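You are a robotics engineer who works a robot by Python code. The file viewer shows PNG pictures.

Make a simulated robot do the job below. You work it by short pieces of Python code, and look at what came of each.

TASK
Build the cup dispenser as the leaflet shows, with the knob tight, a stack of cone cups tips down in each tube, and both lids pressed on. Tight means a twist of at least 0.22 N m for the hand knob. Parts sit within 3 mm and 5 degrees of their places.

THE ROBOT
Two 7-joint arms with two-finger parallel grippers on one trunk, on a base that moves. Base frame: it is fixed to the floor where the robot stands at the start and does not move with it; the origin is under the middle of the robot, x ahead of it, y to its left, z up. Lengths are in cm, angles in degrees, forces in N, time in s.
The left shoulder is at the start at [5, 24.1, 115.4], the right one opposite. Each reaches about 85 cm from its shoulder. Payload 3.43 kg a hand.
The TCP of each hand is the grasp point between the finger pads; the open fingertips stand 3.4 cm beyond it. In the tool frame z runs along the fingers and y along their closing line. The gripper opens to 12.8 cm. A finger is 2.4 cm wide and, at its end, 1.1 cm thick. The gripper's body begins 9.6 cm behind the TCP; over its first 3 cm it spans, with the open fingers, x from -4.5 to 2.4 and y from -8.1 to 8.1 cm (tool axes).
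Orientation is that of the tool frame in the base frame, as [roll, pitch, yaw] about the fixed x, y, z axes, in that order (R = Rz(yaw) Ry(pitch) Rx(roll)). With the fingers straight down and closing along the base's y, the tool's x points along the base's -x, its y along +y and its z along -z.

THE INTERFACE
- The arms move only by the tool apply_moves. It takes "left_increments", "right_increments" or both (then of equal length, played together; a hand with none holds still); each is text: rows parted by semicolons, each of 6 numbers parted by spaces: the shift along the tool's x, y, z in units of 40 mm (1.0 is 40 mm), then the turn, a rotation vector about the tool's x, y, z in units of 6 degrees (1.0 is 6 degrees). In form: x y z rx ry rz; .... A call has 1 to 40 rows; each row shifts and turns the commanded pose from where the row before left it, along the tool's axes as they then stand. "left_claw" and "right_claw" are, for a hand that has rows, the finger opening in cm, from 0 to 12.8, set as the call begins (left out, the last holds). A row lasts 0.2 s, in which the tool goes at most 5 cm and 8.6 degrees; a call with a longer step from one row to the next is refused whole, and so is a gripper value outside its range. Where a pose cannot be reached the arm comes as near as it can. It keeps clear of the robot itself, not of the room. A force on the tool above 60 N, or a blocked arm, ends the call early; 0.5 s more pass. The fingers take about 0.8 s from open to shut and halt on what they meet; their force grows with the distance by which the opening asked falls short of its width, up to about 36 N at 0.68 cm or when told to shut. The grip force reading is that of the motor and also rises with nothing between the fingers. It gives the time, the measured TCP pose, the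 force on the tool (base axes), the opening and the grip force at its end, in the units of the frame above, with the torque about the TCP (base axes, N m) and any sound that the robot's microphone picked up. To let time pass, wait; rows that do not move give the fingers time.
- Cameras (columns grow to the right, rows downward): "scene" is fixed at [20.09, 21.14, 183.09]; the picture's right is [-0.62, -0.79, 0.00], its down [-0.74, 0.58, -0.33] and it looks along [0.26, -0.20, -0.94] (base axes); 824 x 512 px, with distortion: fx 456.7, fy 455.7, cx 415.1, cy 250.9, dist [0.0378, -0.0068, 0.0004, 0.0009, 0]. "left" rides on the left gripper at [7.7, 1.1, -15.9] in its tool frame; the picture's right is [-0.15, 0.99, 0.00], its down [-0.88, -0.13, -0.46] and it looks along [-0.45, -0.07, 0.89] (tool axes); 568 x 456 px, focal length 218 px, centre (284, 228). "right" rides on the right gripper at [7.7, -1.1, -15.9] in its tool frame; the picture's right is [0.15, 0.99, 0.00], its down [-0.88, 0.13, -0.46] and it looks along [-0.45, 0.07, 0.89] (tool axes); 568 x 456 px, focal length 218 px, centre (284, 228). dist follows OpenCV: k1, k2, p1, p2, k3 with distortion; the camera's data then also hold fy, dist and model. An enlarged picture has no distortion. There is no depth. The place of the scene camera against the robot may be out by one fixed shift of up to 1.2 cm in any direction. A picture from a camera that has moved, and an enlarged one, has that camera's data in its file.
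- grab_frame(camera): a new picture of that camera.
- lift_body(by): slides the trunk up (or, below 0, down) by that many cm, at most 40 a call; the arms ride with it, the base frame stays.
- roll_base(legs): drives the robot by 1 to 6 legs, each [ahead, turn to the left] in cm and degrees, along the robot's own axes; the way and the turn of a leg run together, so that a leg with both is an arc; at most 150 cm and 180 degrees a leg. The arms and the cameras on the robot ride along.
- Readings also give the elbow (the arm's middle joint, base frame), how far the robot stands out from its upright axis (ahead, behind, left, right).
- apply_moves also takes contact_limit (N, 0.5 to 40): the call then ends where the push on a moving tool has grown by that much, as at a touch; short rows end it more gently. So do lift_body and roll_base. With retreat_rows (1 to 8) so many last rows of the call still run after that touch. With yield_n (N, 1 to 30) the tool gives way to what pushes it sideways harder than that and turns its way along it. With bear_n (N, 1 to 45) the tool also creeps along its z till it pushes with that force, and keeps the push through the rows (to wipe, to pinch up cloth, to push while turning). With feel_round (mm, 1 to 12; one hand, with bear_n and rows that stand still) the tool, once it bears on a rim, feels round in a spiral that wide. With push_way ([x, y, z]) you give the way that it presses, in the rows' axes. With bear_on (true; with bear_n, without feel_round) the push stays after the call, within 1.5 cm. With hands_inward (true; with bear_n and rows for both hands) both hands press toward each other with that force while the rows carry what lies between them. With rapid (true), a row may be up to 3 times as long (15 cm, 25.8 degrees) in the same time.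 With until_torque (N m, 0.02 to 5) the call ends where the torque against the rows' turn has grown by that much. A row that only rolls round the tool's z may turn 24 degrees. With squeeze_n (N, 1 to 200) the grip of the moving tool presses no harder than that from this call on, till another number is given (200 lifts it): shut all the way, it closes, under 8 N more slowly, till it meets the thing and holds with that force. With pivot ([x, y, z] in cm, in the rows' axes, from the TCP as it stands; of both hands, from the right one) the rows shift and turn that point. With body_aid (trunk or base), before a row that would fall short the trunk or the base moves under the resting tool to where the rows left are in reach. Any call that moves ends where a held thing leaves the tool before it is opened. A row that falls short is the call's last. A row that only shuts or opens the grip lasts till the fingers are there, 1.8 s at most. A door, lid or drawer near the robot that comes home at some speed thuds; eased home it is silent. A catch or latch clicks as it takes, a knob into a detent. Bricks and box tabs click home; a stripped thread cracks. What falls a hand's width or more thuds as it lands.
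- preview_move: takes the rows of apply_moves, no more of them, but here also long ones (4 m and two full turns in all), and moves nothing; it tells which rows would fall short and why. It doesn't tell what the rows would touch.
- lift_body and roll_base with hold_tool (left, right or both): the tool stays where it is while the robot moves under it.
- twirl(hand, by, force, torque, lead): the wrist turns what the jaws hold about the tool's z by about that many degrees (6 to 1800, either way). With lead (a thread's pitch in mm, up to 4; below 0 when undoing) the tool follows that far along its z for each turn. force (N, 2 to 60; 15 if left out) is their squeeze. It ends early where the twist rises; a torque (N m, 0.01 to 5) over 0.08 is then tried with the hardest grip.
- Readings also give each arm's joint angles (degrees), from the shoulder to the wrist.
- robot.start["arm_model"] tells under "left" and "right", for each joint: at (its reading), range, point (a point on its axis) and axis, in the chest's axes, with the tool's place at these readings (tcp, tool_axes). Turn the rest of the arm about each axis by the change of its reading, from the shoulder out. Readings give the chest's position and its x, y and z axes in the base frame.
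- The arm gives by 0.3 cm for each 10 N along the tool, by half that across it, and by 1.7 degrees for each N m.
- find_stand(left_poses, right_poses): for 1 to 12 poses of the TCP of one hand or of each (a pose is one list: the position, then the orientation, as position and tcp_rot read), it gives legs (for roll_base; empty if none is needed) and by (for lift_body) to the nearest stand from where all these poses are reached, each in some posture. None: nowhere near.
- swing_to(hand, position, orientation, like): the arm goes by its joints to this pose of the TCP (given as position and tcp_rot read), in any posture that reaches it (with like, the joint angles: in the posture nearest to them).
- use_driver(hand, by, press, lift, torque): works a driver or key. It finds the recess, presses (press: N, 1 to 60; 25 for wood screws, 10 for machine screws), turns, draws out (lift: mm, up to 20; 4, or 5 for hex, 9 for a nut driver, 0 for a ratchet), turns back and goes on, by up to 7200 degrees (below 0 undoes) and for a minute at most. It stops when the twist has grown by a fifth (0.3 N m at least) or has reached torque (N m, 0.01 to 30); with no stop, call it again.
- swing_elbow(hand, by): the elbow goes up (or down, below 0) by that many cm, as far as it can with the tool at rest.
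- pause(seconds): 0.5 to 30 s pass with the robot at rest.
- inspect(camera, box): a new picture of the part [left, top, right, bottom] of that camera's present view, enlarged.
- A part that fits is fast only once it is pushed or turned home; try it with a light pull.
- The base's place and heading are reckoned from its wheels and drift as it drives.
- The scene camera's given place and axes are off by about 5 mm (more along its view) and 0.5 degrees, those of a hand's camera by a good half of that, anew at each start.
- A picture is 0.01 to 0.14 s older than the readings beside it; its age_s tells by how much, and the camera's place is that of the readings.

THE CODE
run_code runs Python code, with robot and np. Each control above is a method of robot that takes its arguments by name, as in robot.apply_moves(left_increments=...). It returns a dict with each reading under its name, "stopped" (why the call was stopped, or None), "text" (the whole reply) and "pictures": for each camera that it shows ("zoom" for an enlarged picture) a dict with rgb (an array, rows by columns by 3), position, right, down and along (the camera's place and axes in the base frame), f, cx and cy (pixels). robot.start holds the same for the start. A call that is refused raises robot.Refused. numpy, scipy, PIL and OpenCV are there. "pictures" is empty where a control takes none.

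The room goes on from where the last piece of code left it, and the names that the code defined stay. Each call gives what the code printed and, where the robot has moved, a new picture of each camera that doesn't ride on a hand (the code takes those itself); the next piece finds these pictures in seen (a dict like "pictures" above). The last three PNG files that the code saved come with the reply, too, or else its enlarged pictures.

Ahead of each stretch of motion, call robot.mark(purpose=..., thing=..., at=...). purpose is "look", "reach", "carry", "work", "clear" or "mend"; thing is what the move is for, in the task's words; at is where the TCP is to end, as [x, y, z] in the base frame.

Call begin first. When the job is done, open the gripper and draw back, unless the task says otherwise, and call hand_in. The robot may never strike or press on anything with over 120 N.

Request:
begin()

```text
The code runs in /workdir/runs/start0.
time_s: 0.0
left_position: [41.59, 14.55, 106.37]
left_tcp_rot: [-179.9, 0.0, -180.0]
left_wrist_force: [-0.3, -0.3, -0.7]
left_ft_torque: [-0.02, -0.02, 0.02]
left_finger_gap: 12.79
left_gripper_force: 0.1
left_joint angles: [98.6, 35.8, -73.6, 104.5, -77.3, 108.7, -108.3]
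left_elbow: [31.07, 40.68, 119.75]
right_position: [54.81, -26.63, 123.11]
right_tcp_rot: [179.9, 0.0, 180.0]
right_wrist_force: [-0.2, 0.1, 0.5]
right_ft_torque: [0.02, -0.02, -0.02]
right_finger_gap: 12.8
right_gripper_force: 0.1
right_joint angles: [129.9, -14.9, 114.8, 38.4, -124.2, -112.2, -21.8]
right_elbow: [28.78, -17.96, 134.17]
trunk travel left (down, up): [-32.5, 7.6]
robot x, y, heading: [-0.08, 0.22, -0.0]
stands out: [59.4, 28.0, 47.3, 34.7]
chest position: [0.1, -0.03, 115.46]
chest axes: [[1.0, 0.0, 0.0], [0.0, 1.0, 0.0], [0.0, 0.0, 1.0]]
at 0 s; pictures: scene
```

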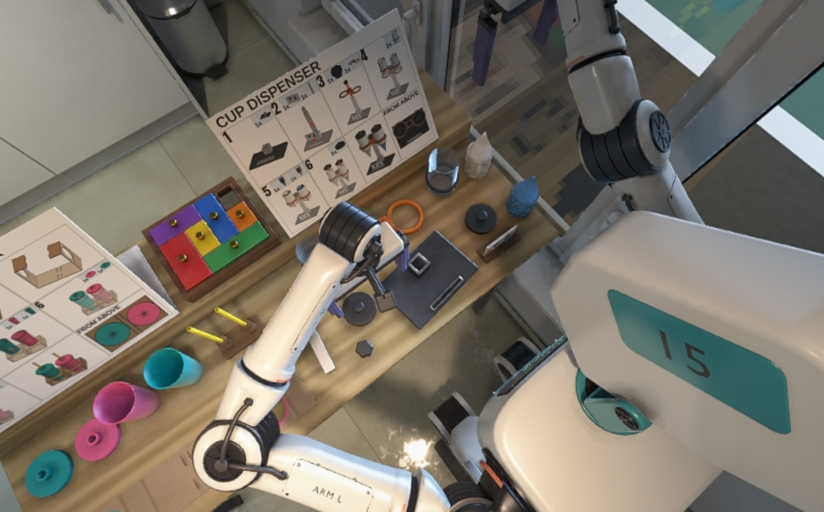

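```python
from PIL import Image
import os
print(robot.start.keys())
print(robot.start['arm_model'])
def save(p,name):
    Image.fromarray(np.asarray(p['rgb']).astype(np.uint8)).save(name)
r=robot.inspect(camera='scene',box=[200,0,450,240])
print(r['text'])
p=r['pictures']['zoom']; print({k:v for k,v in p.items() if k!='rgb'}, p['rgb'].shape)
save(p,'leaf.png')
r=robot.grab_frame(camera='left'); print(r['text']); save(r['pictures']['left'],'l.png'); L0=r['pictures']['left']
r=robot.grab_frame(camera='right'); save(r['pictures']['right'],'r.png'); R0=r['pictures']['right']
```

```text
dict_keys(['stopped', 'text', 'time_s', 'left_position', 'left_tcp_rot', 'left_wrist_force', 'left_ft_torque', 'left_finger_gap', 'left_gripper_force', 'left_joint angles', 'left_elbow', 'right_position', 'right_tcp_rot', 'right_wrist_force', 'right_ft_torque', 'right_finger_gap', 'right_gripper_force', 'right_joint angles', 'right_elbow', 'trunk travel left (down, up)', 'robot x, y, heading', 'stands out', 'chest position', 'chest axes', 'pictures', 'arm_model'])
{'left': {'at': [98.58, 35.84, -73.59, 104.46, -77.34, 108.74, -108.27], 'range': [[-66.0, 170.0], [-23.0, 147.0], [-147.0, 147.0], [2.0, 144.0], [-164.0, 164.0], [-115.0, 115.0], [-172.0, 172.0]], 'point': [[5.0, 17.68, 0.0], [5.0, 24.12, 0.0], [12.45, 29.56, 1.12], [30.88, 40.71, 4.48], [35.53, 32.82, 7.98], [41.59, 14.48, 14.54], [41.59, 14.48, 9.04]], 'axis': [[0.0, -1.0, 0.0], [-0.1492, 0.0, 0.9888], [-0.8016, -0.5855, -0.121], [0.3067, -0.2291, -0.9238], [-0.2968, 0.8992, -0.3215], [0.9496, 0.3135, 0.0004], [-0.0004, 0.0001, 1.0]], 'slides': [False, False, False, False, False, False, False], 'tcp': [41.6, 14.48, -9.06], 'tool_axes': [[-1.0, 0.0, -0.0004], [0.0, 1.0, -0.0001], [0.0004, -0.0001, -1.0]]}, 'right': {'at': [129.85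, -14.85, 114.75, 38.38, -124.16, -112.24, -21.84], 'range': [[-66.0, 170.0], [-23.0, 147.0], [-147.0, 147.0], [2.0, 144.0], [-164.0, 164.0], [-115.0, 115.0], [-172.0, 172.0]], 'point': [[5.0, -17.67, 0.0], [5.0, -24.11, 0.0], [11.9, -21.73, 5.76], [28.9, -17.92, 18.86], [37.37, -19.53, 23.53], [54.9, -26.55, 31.25], [54.9, -26.55, 25.75]], 'axis': [[0.0, -1.0, 0.0], [0.6408, 0.0, -0.7677], [0.7421, 0.2564, 0.6194], [0.4995, 0.4047, -0.766], [0.8593, -0.344, 0.3786], [-0.3717, -0.9283, 0.0002], [0.0, -0.0002, -1.0]], 'slides': [False, False, False, False, False, False, False], 'tcp': [54.9, -26.55, 7.65], 'tool_axes': [[-1.0, -0.0004, 0.0], [-0.0004, 1.0, -0.0002], [0.0, -0.0002, -1.0]]}}
2.15 times; it has an f, cx and cy of its own
{'position': array([ 20.09,  21.14, 183.09]), 'right': array([-0.6173, -0.7867,  0.    ]), 'down': array([-0.7423,  0.5825, -0.3312]), 'along': array([ 0.2606, -0.2045, -0.9436]), 'f': 980.5, 'cx': 603.8, 'cy': 534.2, 'age_s': 0.052} (511, 824, 3)
taken
at 0 s; pictures: leaf.png, l.png, r.png
```

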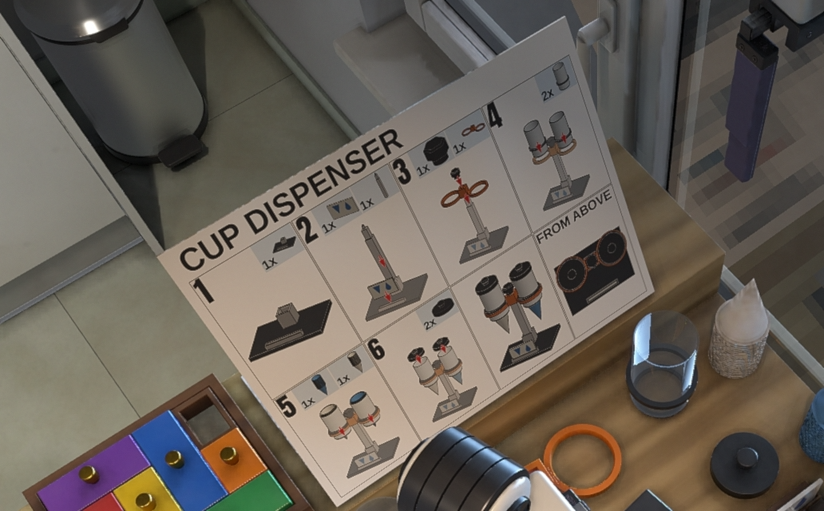

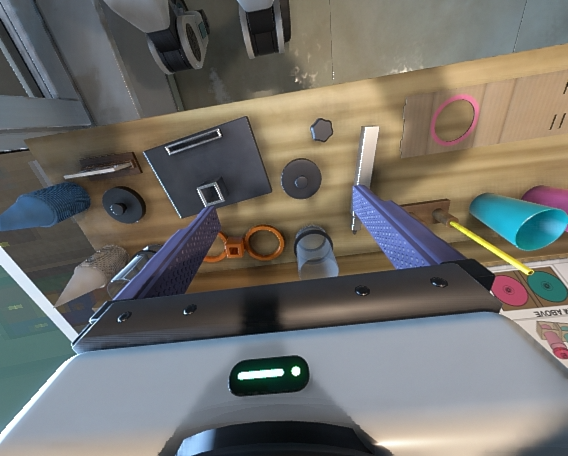

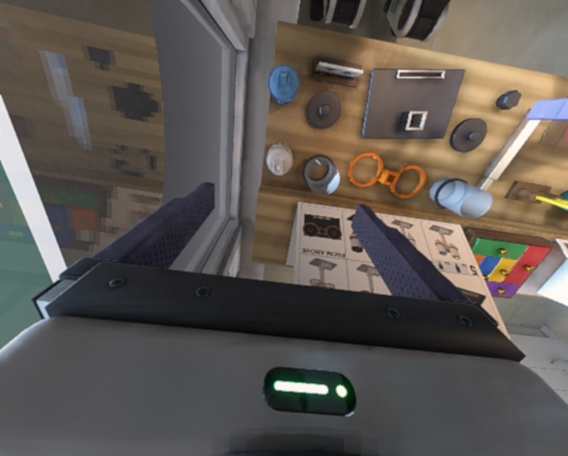

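```python
def zoom(cam,box,name=None):
    r=robot.inspect(camera=cam,box=box)
    p=r['pictures']['zoom']
    if name: save(p,name)
    return p
zoom('scene',[225,90,345,180],'a.png')
zoom('scene',[320,25,440,125],'b.png')
zoom('scene',[255,145,375,235],'c.png')
```

```text
at 0 s; pictures: a.png, b.png, c.png
```

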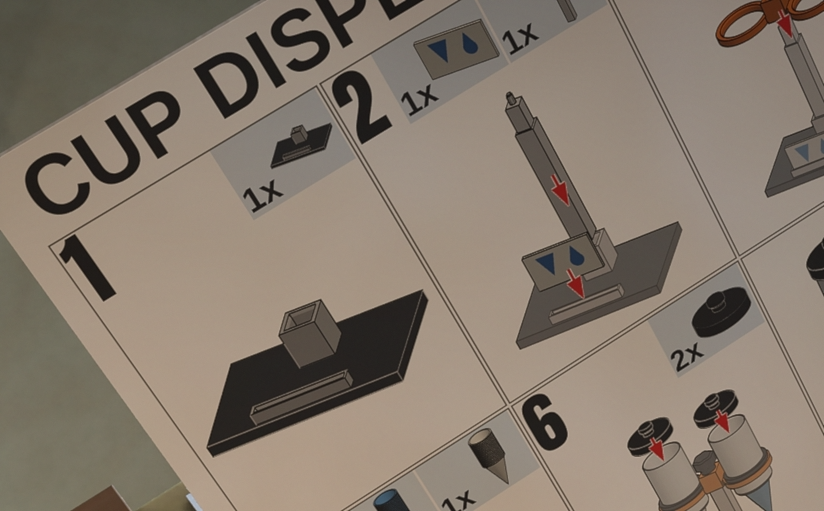

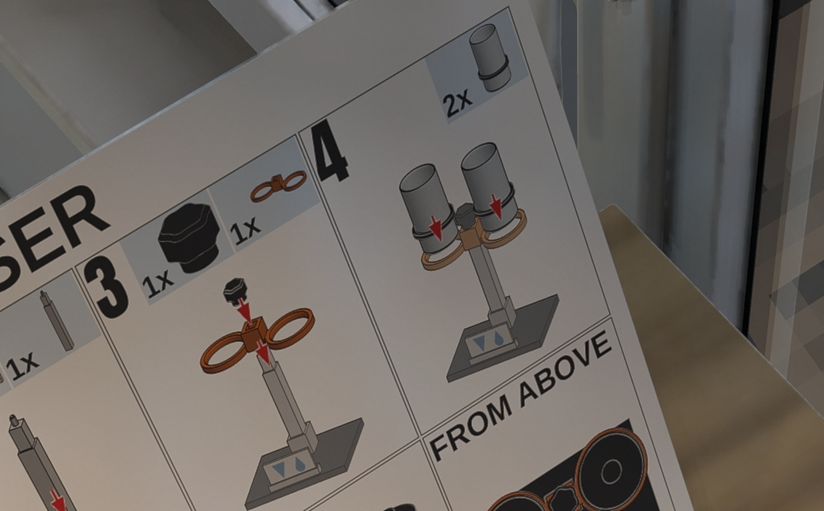

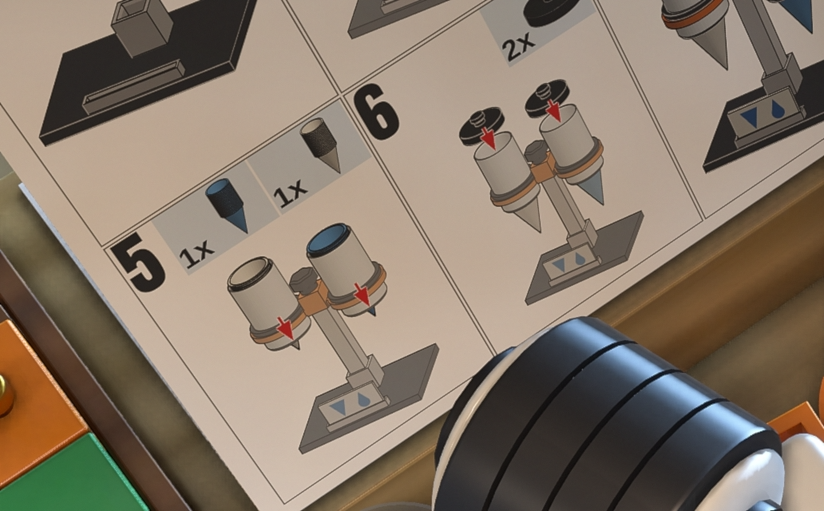

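```python
zoom('scene',[335,90,445,185],'a.png')
zoom('scene',[405,120,565,270],'b.png')
zoom('scene',[290,220,500,385],'c.png')
```

```text
at 0 s; pictures: a.png, b.png, c.png
```

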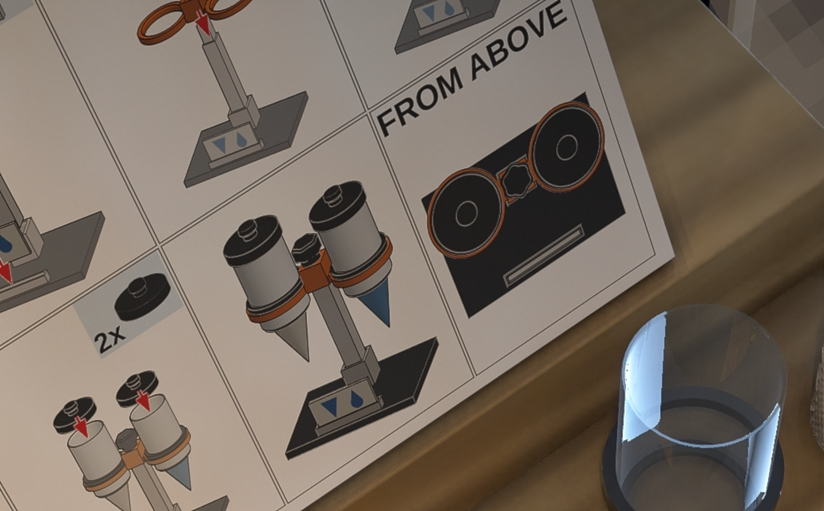

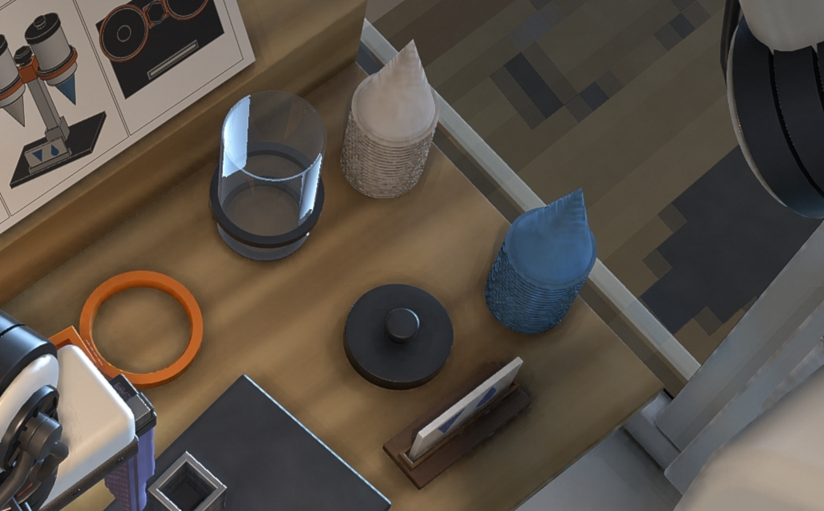

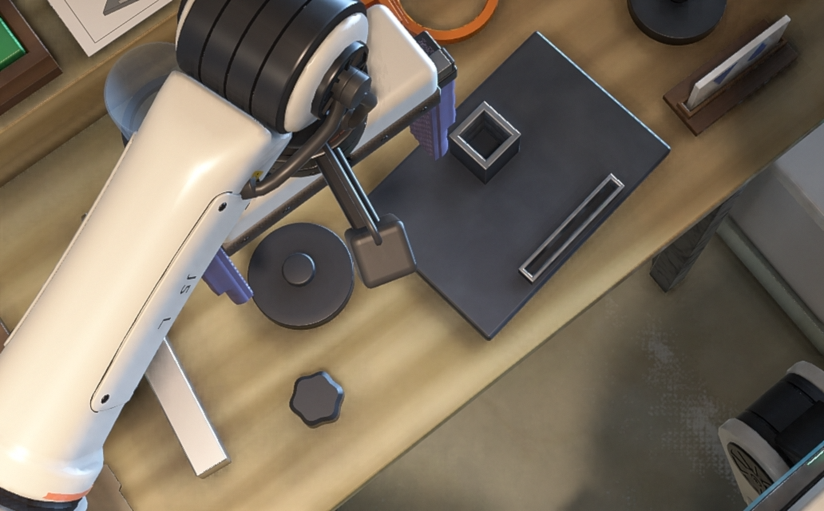

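```python
zoom('left',[270,100,420,290],'a.png')
zoom('left',[120,100,300,280],'b.png')
zoom('left',[0,130,170,320],'c.png')
```

```text
at 0 s; pictures: a.png, b.png, c.png
```

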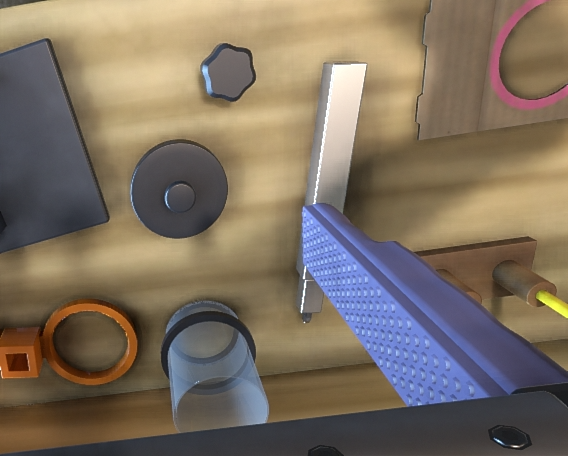

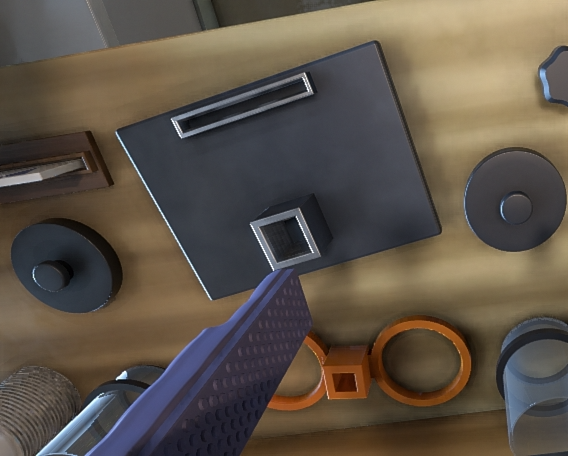

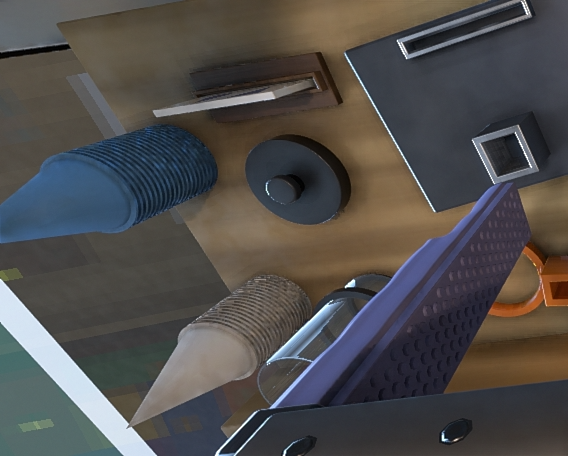

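```python
zoom('right',[255,45,385,205],'a.png')
zoom('right',[340,55,500,215],'b.png')
zoom('right',[420,80,568,230],'c.png')
```

```text
at 0 s; pictures: a.png, b.png, c.png
```

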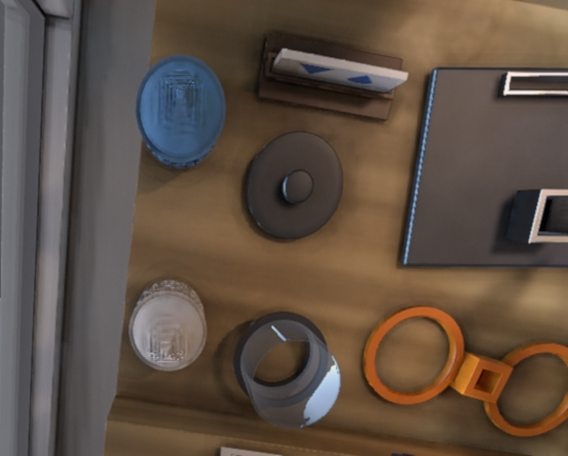

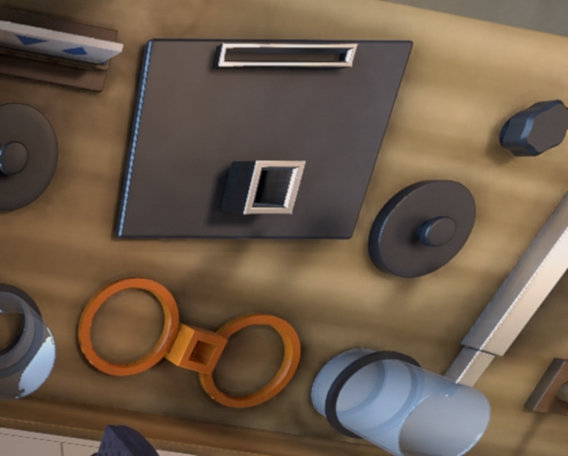

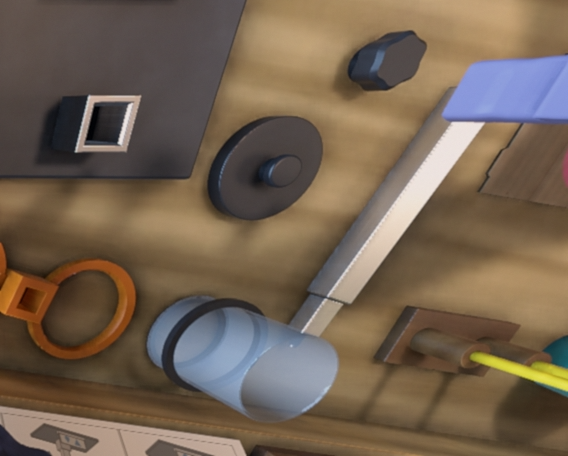

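```python
import cv2
from scipy.spatial.transform import Rotation as Rot
from scipy.optimize import least_squares
np.set_printoptions(precision=2,suppress=True,linewidth=150)
def axes(p):
    M=np.array([p['right'],p['down'],p['along']],float)
    u,s,vt=np.linalg.svd(M); return u@vt
def ray(p,uv):
    d=np.array([(uv[0]-p['cx'])/p['f'],(uv[1]-p['cy'])/p.get('fy',p['f']),1.0])@axes(p)
    return np.array(p['position'],float),d/np.linalg.norm(d)
def proj(p,X):
    X=np.asarray(X,float); c=(X-np.array(p['position']))@axes(p).T
    return np.stack([p['cx']+p['f']*c[...,0]/c[...,2],p['cy']+p.get('fy',p['f'])*c[...,1]/c[...,2]],-1)
def onz(p,uv,z):
    o,d=ray(p,uv); return o+d*(z-o[2])/d[2]
def tri(*obs):
    A=np.zeros((3,3));b=np.zeros(3);rs=[]
    for p,uv in obs:
        o,d=ray(p,uv);P=np.eye(3)-np.outer(d,d);A+=P;b+=P@o;rs.append((o,P))
    X=np.linalg.solve(A,b)
    return X,[round(float(np.linalg.norm(P@(X-o))),2) for o,P in rs]
Sc=zoom('scene',[290,220,500,385]); Lb=zoom('left',[120,100,300,280]); Rb=zoom('right',[340,55,500,215])
feat={'FR':[(538,32),(211,299),(119,236)],'NR':[(670,150),(117,131),(150,41)],'NL':[(490,338),(378,41),(412,41)],
'sFR':[(486,102),(272,269),(244,213)],'sNR':[(521,135),(251,223),(256,161)],'sNL':[(487,168),(299,208),(305,161)],'sFL':[(450,135),(320,255),(292,213)],
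'tFR':[(612,175),(181,138),(217,67)],'tNR':[(624,186),(171,118),(220,44)],'tNL':[(531,282),(306,72),(357,44)],'tFL':[(519,270),(314,93),(351,66)]}
for k,v in feat.items():
    print(k,*tri((Sc,v[0]),(Lb,v[1]),(Rb,v[2])),'LR',*tri((Lb,v[1]),(Rb,v[2])),'SR',*tri((Sc,v[0]),(Rb,v[2])))
print(tri((Lb,(441,232)),(Rb,(352,238))))
print({k:v for k,v in Lb.items() if k!='rgb'})
print({k:v for k,v in Rb.items() if k!='rgb'})
```

```text
FR [49.07 -8.01 81.63] [0.11, 0.03, 0.14] LR [49.01 -8.03 81.61] [0.09, 0.09] SR [49.05 -8.02 81.63] [0.13, 0.13]
NR [35.59 -9.87 81.6 ] [0.12, 0.12, 0.22] LR [35.55 -9.92 81.6 ] [0.17, 0.17] SR [35.52 -9.87 81.58] [0.16, 0.16]
NL [32.79  9.56 81.91] [0.12, 0.13, 0.25] LR [32.74  9.53 81.89] [0.19, 0.19] SR [32.73  9.55 81.93] [0.19, 0.19]
sFR [45.88 -0.37 85.99] [0.13, 0.02, 0.12] LR [45.82 -0.4  85.99] [0.05, 0.05] SR [45.88 -0.36 85.97] [0.13, 0.13]
sNR [42.4  -0.82 85.88] [0.11, 0.08, 0.19] LR [42.35 -0.85 85.87] [0.14, 0.14] SR [42.36 -0.82 85.86] [0.15, 0.15]
sNL [41.88  2.73 86.07] [0.14, 0.07, 0.19] LR [41.81  2.73 86.02] [0.12, 0.12] SR [41.85  2.69 86.13] [0.16, 0.16]
sFL [45.38  3.27 86.12] [0.21, 0.06, 0.16] LR [45.28  3.25 86.08] [0.06, 0.06] SR [45.4   3.26 86.17] [0.19, 0.19]
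tFR [36.6  -4.83 83.02] [0.09, 0.12, 0.15] LR [36.6  -4.88 83.06] [0.12, 0.12] SR [36.54 -4.8  82.92] [0.1, 0.1]
tNR [35.31 -5.05 82.93] [0.2, 0.09, 0.26] LR [35.24 -5.13 82.92] [0.17, 0.17] SR [35.26 -5.04 82.86] [0.23, 0.23]
tNL [33.91  4.83 83.21] [0.22, 0.1, 0.28] LR [33.83  4.74 83.23] [0.18, 0.18] SR [33.85  4.87 83.15] [0.24, 0.24]
tFL [35.18  5.   83.23] [0.15, 0.12, 0.22] LR [35.15  4.92 83.27] [0.15, 0.15] SR [35.12  5.03 83.15] [0.17, 0.17]
(array([46.16, 11.45, 82.1 ]), [0.0, 0.0])
{'position': array([ 33.84,  15.58, 122.29]), 'right': array([0.15, 0.99, 0.  ]), 'down': array([ 0.88, -0.13,  0.46]), 'along': array([ 0.45, -0.07, -0.89]), 'f': 550.9, 'cx': 471.5, 'cy': 324.3, 'age_s': 0.038}
{'position': array([ 47.17, -27.66, 138.96]), 'right': array([-0.15,  0.99,  0.  ]), 'down': array([0.88, 0.13, 0.46]), 'along': array([ 0.45,  0.07, -0.89]), 'f': 619.8, 'cx': -103.6, 'cy': 493.1, 'age_s': 0.036}
at 0 s; pictures: 017_zoom.png, 018_zoom.png, 019_zoom.png
```

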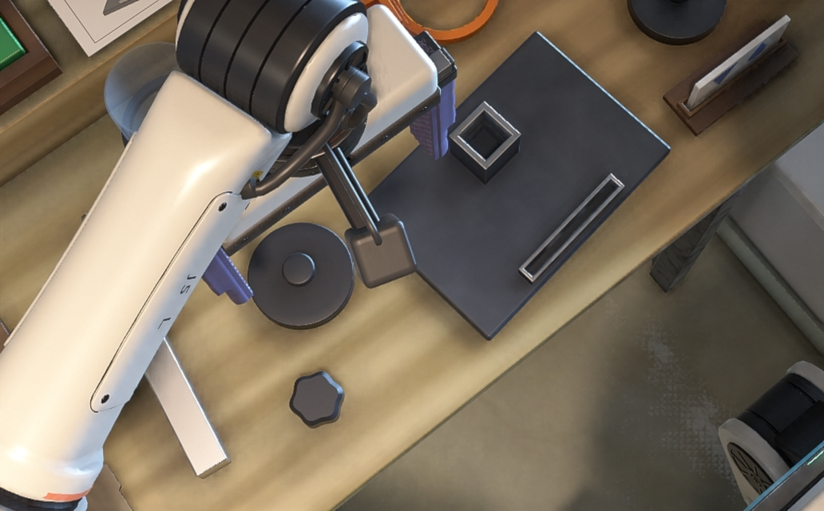

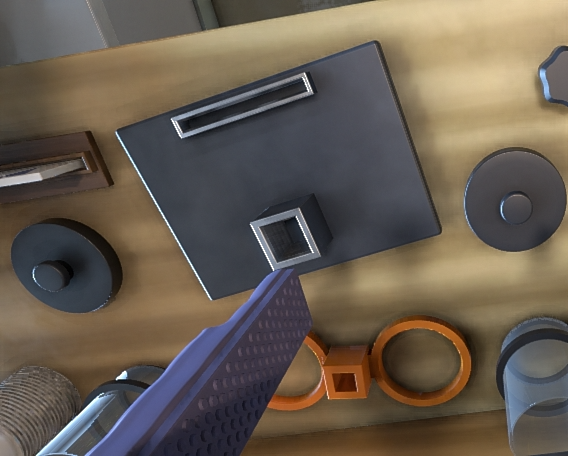

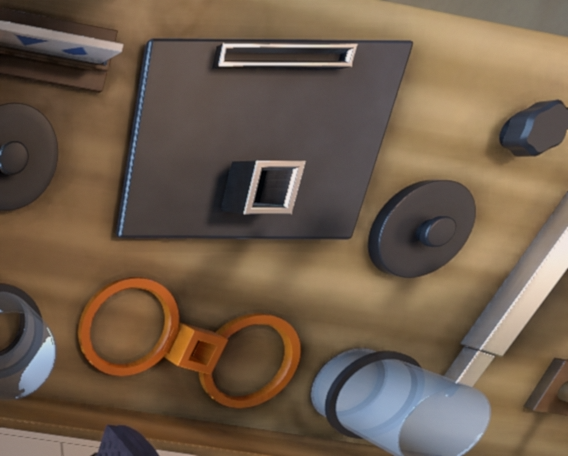

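```python
np.set_printoptions(precision=3,suppress=True,linewidth=150)
A1=zoom('left',[325,115,405,195],'a.png')
A2=zoom('left',[320,180,400,250],'b.png')
A3=zoom('right',[460,130,555,205],'c.png')
A4=zoom('scene',[300,315,410,385])
```

```text
at 0 s; pictures: a.png, b.png, c.png
```

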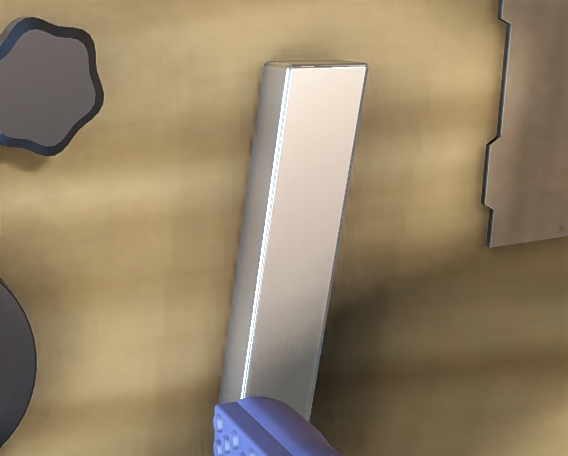

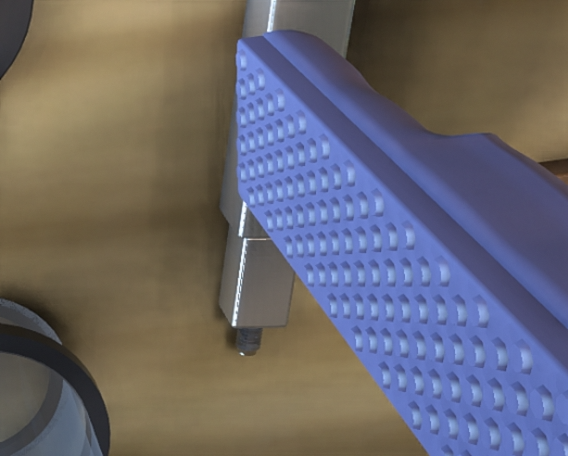

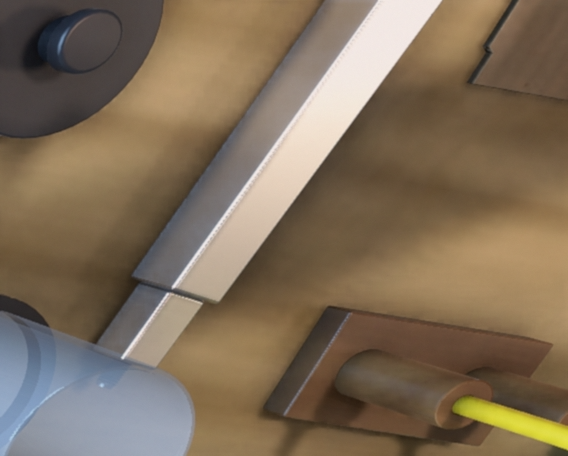

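```python
save(A4,'a.png')
A5=zoom('right',[480,80,568,150],'b.png')
A6=zoom('left',[275,105,355,205],'c.png')
```

```text
at 0 s; pictures: a.png, b.png, c.png
```

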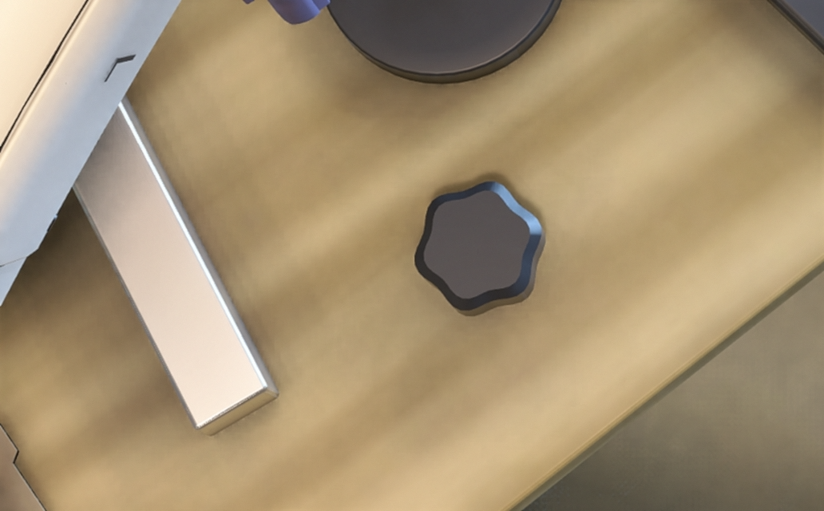

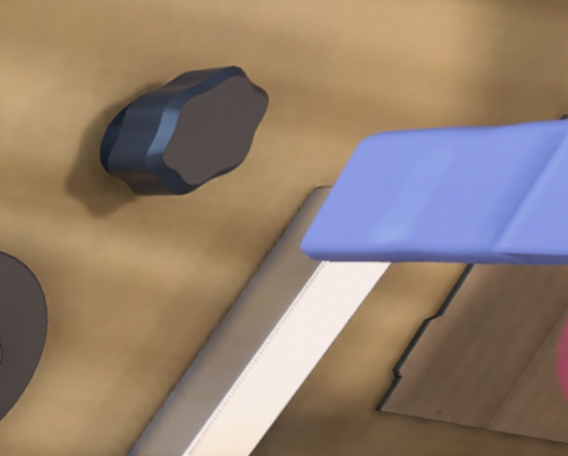

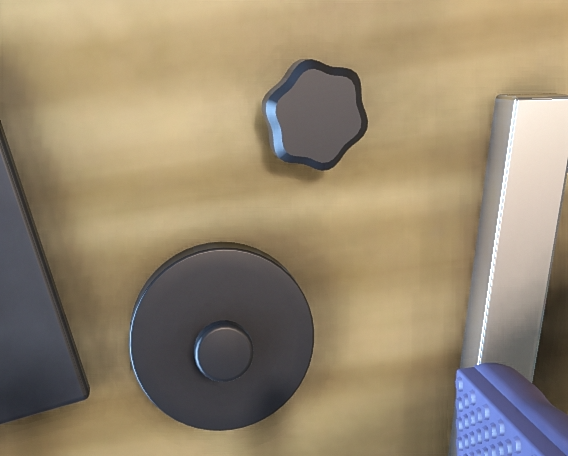

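```python
print('post foot R',*tri((A1,(289,66)),(A4,(268,386))))
print('post foot L',*tri((A1,(367,64)),(A4,(197,428))))
print('post foot R bottom',*tri((A1,(264,62)),(A4,(279,395)),(A5,(313,187))))
print('neck top R',*tri((A2,(233,327)),(A3,(124,358))))
print('knob top',*tri((A6,(318,116)),(A4,(477,246)),(A5,(216,130))))
print('lidL knob top',*tri((A6,(223,353)),(A3,(90,41)),(Sc,(298,267))))
for n,uv,z in [('shoulder top R',(172,289),83.4),('shoulder top L',(219,302),83.4),('shoulder bot R',(132,276),81.0),('neck R',(169,293),83.1),('neck L',(203,302),83.1)]:
    print(n,onz(A3,uv,z))
for n,uv,z in [('neck end R',(233,327),83.1),('neck end L',(287,326),83.1),('stud end',(248,354),82.2),('shoulder',(240,238),83.4)]:
    print(n,onz(A2,uv,z))
B1=zoom('scene',[460,195,550,270],'a.png')
B2=zoom('right',[295,48,375,135],'b.png')
B3=zoom('left',[55,140,155,230],'c.png')
```

```text
post foot R [37.545 29.163 81.67 ] [0.14, 0.14]
post foot L [37.859 31.512 81.523] [0.15, 0.15]
post foot R bottom [37.271 28.936 80.728] [0.25, 0.28, 0.16]
neck top R [56.417 26.375 83.031] [0.08, 0.08]
knob top [36.717 21.699 83.724] [0.22, 0.26, 0.16]
lidL knob top [44.823 17.314 83.846] [0.15, 0.17, 0.3]
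shoulder top R [53.287 26.444 83.4  ]
shoulder top L [53.512 28.774 83.4  ]
shoulder bot R [53.272 26.682 81.   ]
neck R [53.5   26.707 83.1  ]
neck L [53.648 28.391 83.1  ]
neck end R [56.291 26.309 83.1  ]
neck end L [56.505 27.979 83.1  ]
stud end [57.874 27.029 82.2  ]
shoulder [53.097 26.452 83.4  ]
at 0 s; pictures: a.png, b.png, c.png
```

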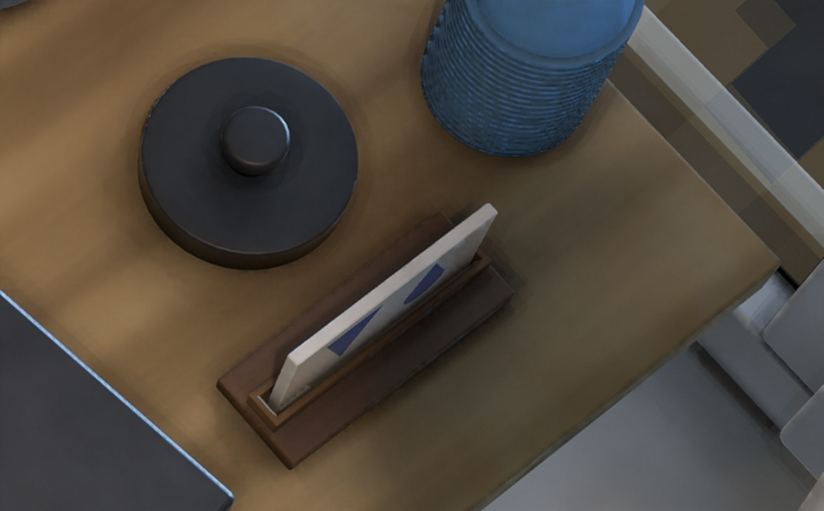

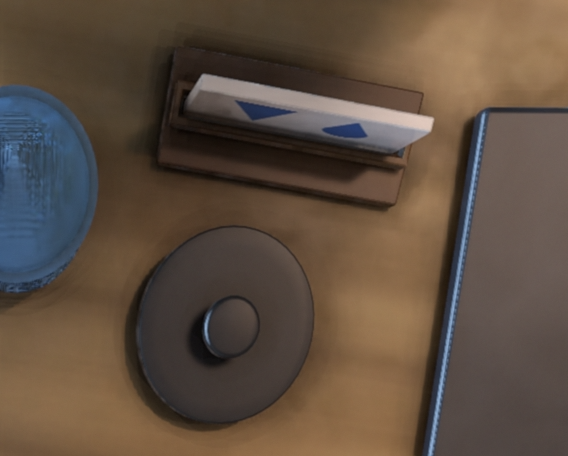

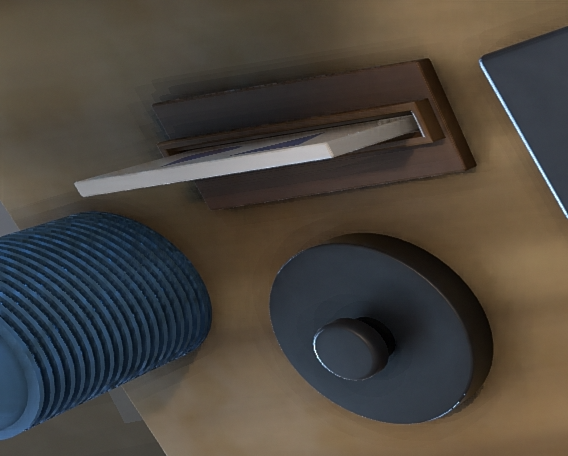

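```python
print('sign near-right',*tri((B1,(497,212)),(B2,(202,74)),(B3,(75,183))))
print('sign far-right',*tri((B1,(488,204)),(B2,(199,87)),(B3,(82,196))))
print('sign near-left',*tri((B1,(298,365)),(B2,(434,117)),(B3,(328,143))))
print('sign far-left',*tri((B1,(288,355)),(B2,(431,131)),(B3,(333,157))))
print('holder top NL',*tri((B1,(289,467)),(B2,(423,93)),(B3,(421,61))))
print('holder top FL',*tri((B1,(218,382)),(B2,(393,206)),(B3,(464,170))))
print('lidR knob top',*tri((B1,(256,136)),(B2,(232,326)),(B3,(345,349))))
for uv in [(289,66),(367,64)]: print(onz(A1,uv,83.35))
for uv in [(268,386),(197,428)]: print(onz(A4,uv,83.35))
C1=zoom('scene',[415,125,505,205],'a.png')
C2=zoom('right',[258,130,348,202],'b.png')
C3=zoom('scene',[480,160,570,230],'c.png')
```

```text
sign near-right [ 37.032 -22.057  86.125] [0.13, 0.31, 0.19]
sign far-right [ 37.445 -22.06   86.121] [0.14, 0.32, 0.19]
sign near-left [ 37.036 -13.101  86.243] [0.11, 0.28, 0.19]
sign far-left [ 37.483 -13.082  86.311] [0.12, 0.29, 0.17]
holder top NL [ 35.312 -12.344  81.119] [0.17, 0.31, 0.16]
holder top FL [ 39.214 -12.441  81.189] [0.16, 0.22, 0.13]
lidR knob top [ 44.767 -18.59   83.337] [0.2, 0.23, 0.06]
[37.263 28.55  83.35 ]
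[37.538 30.747 83.35 ]
[37.39  29.076 83.35 ]
[37.686 31.368 83.35 ]
at 0 s; pictures: a.png, b.png, c.png
```

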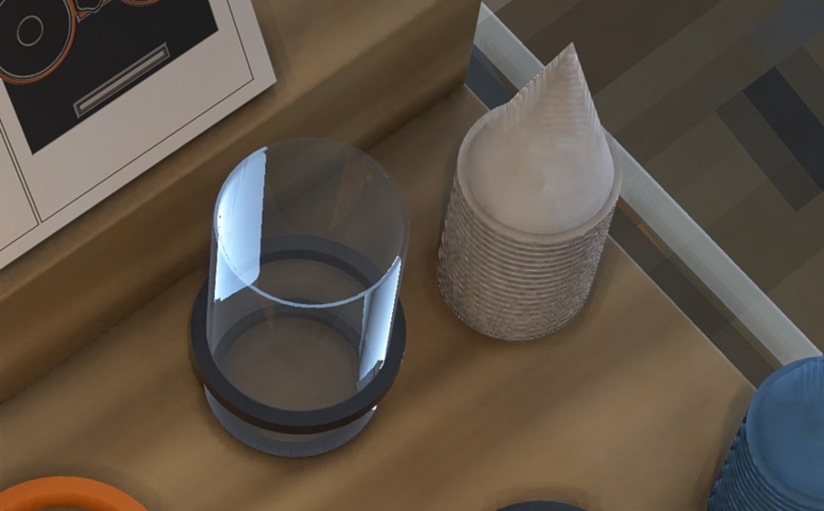

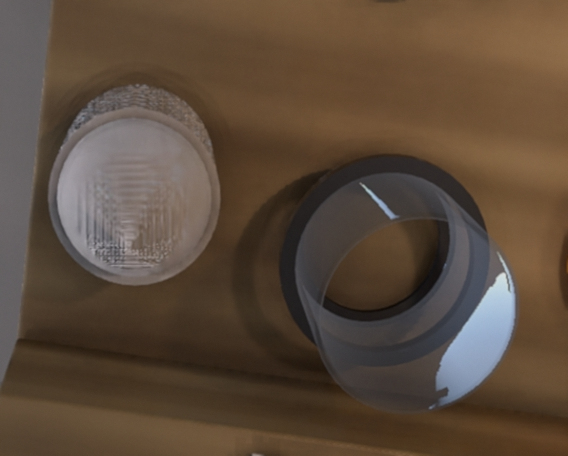

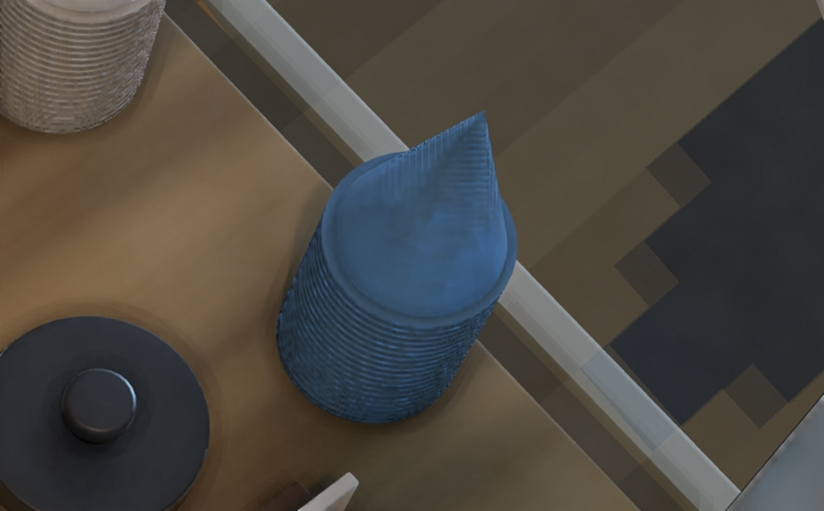

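```python
C4=zoom('right',[250,52,330,122],'a.png')
C5=zoom('left',[0,170,105,250],'b.png')
C6=zoom('left',[35,230,165,325],'c.png')
```

```text
at 0 s; pictures: a.png, b.png, c.png
```

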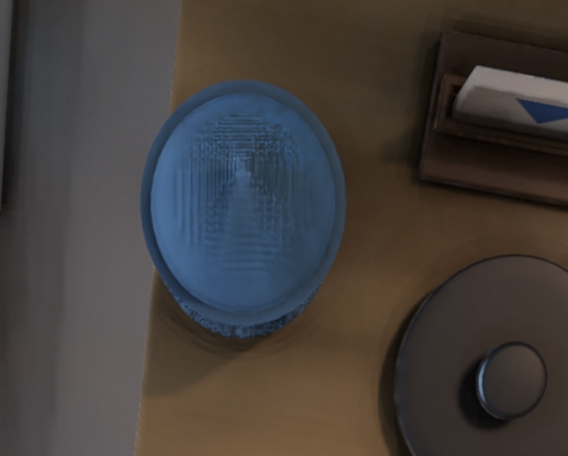

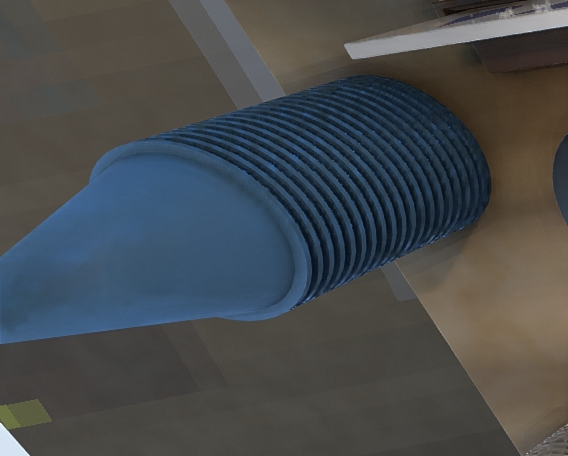

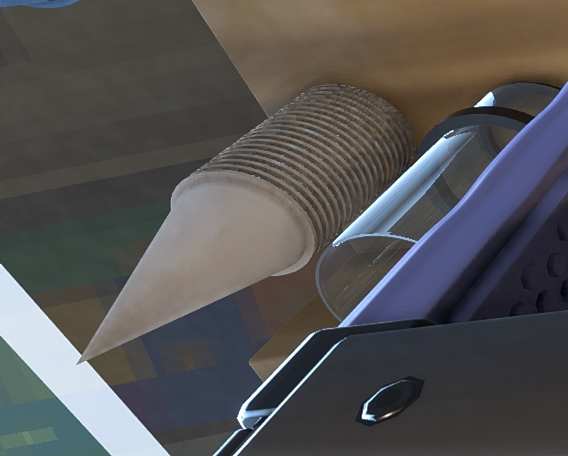

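```python
D1=zoom('right',[342,140,434,212],'a.png')
D2=zoom('left',[200,212,295,282],'b.png')
D3=zoom('left',[275,215,355,285],'c.png')
D4=zoom('right',[420,162,505,230])
```

```text
at 0 s; pictures: a.png, b.png, c.png
```

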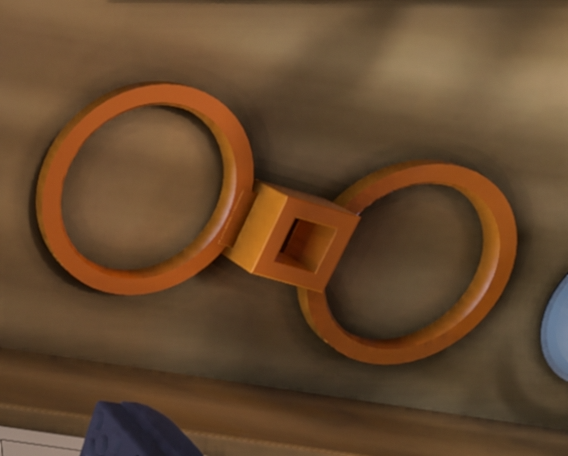

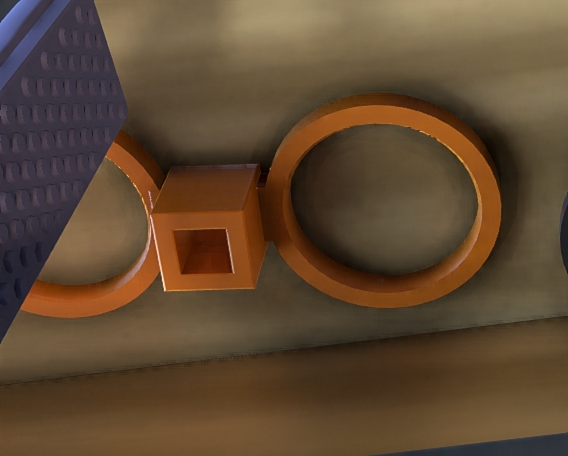

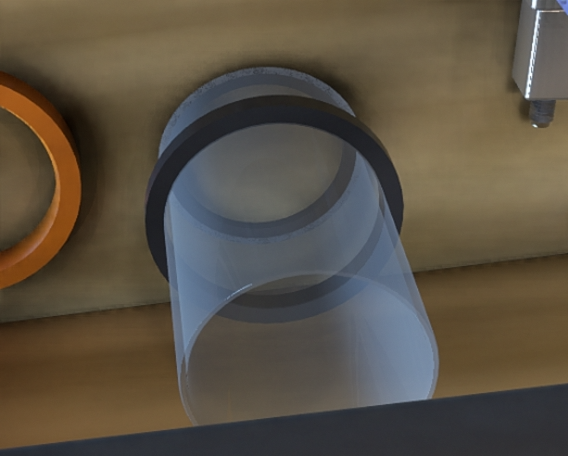

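```python
def fitcirc(obs,x0,fix={}):
    names=['x','y','z','r']
    free=[i for i,n in enumerate(names) if n not in fix]
    def full(v):
        q=np.array(x0,float)
        for n in fix:q[names.index(n)]=fix[n]
        q[free]=v;return q
    def res(v):
        q=full(v);o=[]
        for p,pts in obs:
            for uv in pts:
                P=onz(p,uv,q[2]);o.append(np.hypot(P[0]-q[0],P[1]-q[1])-q[3])
        return np.array(o)
    s=least_squares(res,np.array(x0,float)[free]);return full(s.x),round(float(np.sqrt(np.mean(s.fun**2))),3)
print('white tip',*tri((C1,(573,42)),(C6,(79,364)),(C2,(128,238))))
print('blue tip',*tri((C3,(485,111)),(C4,(242,168))))
print('white rim',fitcirc([(C2,[(49,200),(131,285),(221,200),(140,108),(75,135),(195,255)]),(C1,[(457,165),(480,222),(540,243),(600,222),(622,175),(470,128)]),(C6,[(171,200),(215,170),(270,186),(314,240),(290,274)])],[53,-27,90,3]))
print('blue rim',fitcirc([(C4,[(141,205),(243,80),(346,200),(240,325),(175,115),(315,285)]),(C3,[(322,235),(350,175),(360,305),(425,327),(495,298),(517,245)]),(C5,[(91,180),(150,140),(250,175),(312,260),(265,320)])],[41,-27,90,3]))
print('white bottom',fitcirc([(C1,[(439,280),(462,322),(515,340),(565,325)]),(C6,[(330,84),(380,96),(413,135)]),(C2,[(140,85),(100,95),(185,102)])],[53,-27,81,3]))
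print('blue bottom',fitcirc([(C3,[(277,335),(300,392),(370,423),(425,410)]),(C5,[(365,75),(440,103),(491,180),(478,218)])],[41,-27,81,3]))
print('tubeR top',fitcirc([(C1,[(213,215),(235,275),(310,306),(385,278),(410,220),(385,165),(310,138),(240,165)]),(C2,[(318,325),(345,250),(420,215),(490,240),(518,300),(490,375),(410,412),(345,390)])],[55,-17,92,3.5]))
print('tubeR collar',fitcirc([(C1,[(192,330),(220,390),(300,421),(375,395),(405,335)]),(C2,[(279,260),(305,195),(385,154),(455,175)])],[55,-17,84,4]))
print('tubeL top',fitcirc([(D3,[(184,380),(215,310),(310,271),(400,295),(438,365)])],[55,17,92,3.5],fix={'z':92}))
print('ringR in',fitcirc([(D1,[(62,195),(85,135),(160,104),(215,125),(237,180),(210,240),(130,272),(80,250)])],[55,-5,82,3.5],fix={'z':81.9}))
print('ringR out',fitcirc([(D1,[(37,200),(70,122),(160,83),(228,105),(254,175),(130,295),(62,265)])],[55,-5,82,3.5],fix={'z':81.9}))
print('ringL in',fitcirc([(D2,[(290,195),(320,143),(385,123),(450,150),(479,205),(450,268),(385,292),(315,260)])],[55,-5,82,3.5],fix={'z':81.9}))
print('ringL out',fitcirc([(D2,[(502,205),(465,280),(385,308),(305,278)]),(D1,[(518,235),(490,305),(385,364),(320,340)])],[55,7,82,3.5]))
for a,b in [((289,196),(152,212)),((359,217),(243,210)),((322,292),(255,289)),((252,272),(164,291))]:
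    print('hub',*tri((D1,a),(D2,b)))
for a,b in [((296,217),(173,229)),((337,229),(226,228)),((316,273),(233,273)),((275,261),(181,275))]:
    print('hub hole',*tri((D1,a),(D2,b)))
save(D4,'a.png')
zoom('scene',[325,62,385,132],'b.png')
zoom('scene',[345,118,405,178],'c.png')
```

```text
white tip [ 56.494 -27.358  95.814] [0.23, 0.22, 0.4]
blue tip [ 41.705 -28.461  96.229] [0.12, 0.12]
white rim (array([ 56.581, -27.323,  87.644,   3.097]), 0.124)
blue rim (array([ 41.768, -28.525,  87.617,   3.091]), 0.166)
white bottom (array([ 56.604, -27.349,  80.355,   3.253]), 0.108)
blue bottom (array([ 41.862, -28.388,  80.336,   3.096]), 0.028)
tubeR top (array([ 58.131, -17.23 ,  92.429,   3.437]), 0.119)
tubeR collar (array([ 58.163, -17.235,  85.188,   4.224]), 0.184)
tubeL top (array([58.819, 18.085, 92.   ,  3.403]), 0.011)
ringR in (array([56.222, -4.783, 81.9  ,  3.589]), 0.091)
ringR out (array([56.285, -4.902, 81.9  ,  4.455]), 0.066)
ringL in (array([57.569,  7.756, 81.9  ,  3.485]), 0.061)
ringL out (array([57.704,  7.595, 81.375,  4.508]), 0.077)
hub [55.309  0.179 83.858] [0.01, 0.01]
hub [55.695  3.313 83.872] [0.0, 0.0]
hub [58.919  2.97  83.927] [0.02, 0.02]
hub [58.521 -0.249 83.943] [0.01, 0.01]
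hub hole [56.065  0.739 83.914] [0.0, 0.0]
hub hole [56.286  2.575 83.932] [0.0, 0.0]
hub hole [58.146  2.38  83.963] [0.01, 0.01]
hub hole [57.937  0.529 83.951] [0.01, 0.01]
at 0 s; pictures: a.png, b.png, c.png
```

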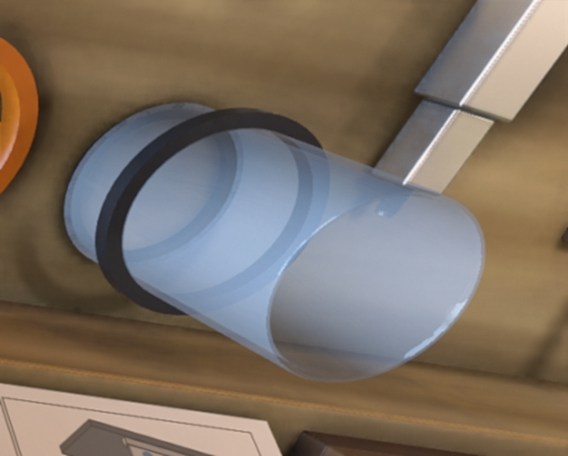

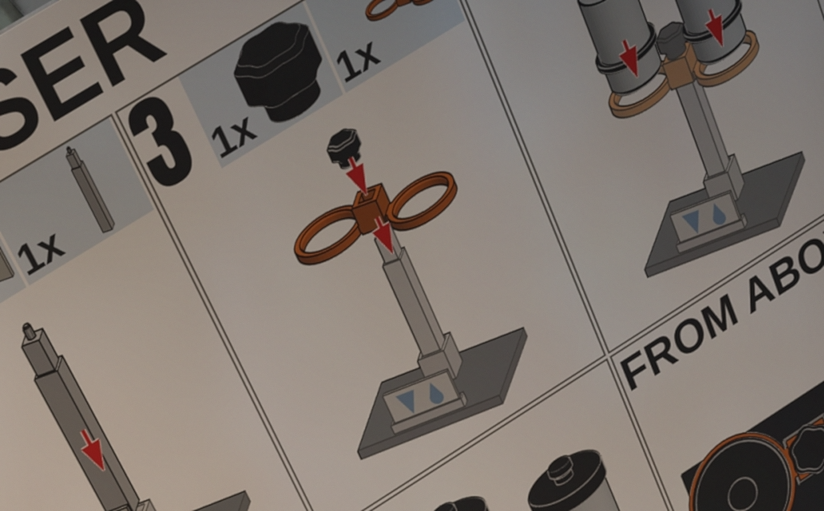

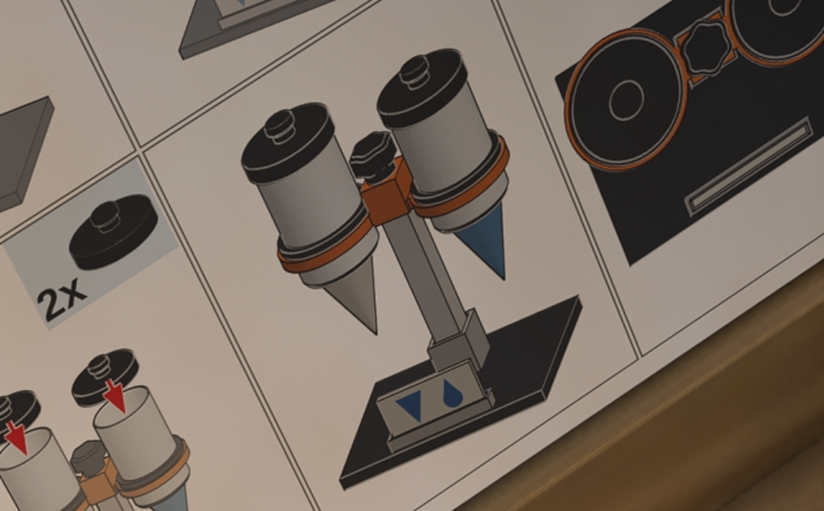

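```python
E1=zoom('scene',[380,0,700,300],'a.png')
E2=zoom('right',[90,0,380,290],'b.png')
E3=zoom('left',[0,0,250,340],'c.png')
```

```text
at 0 s; pictures: a.png, b.png, c.png
```

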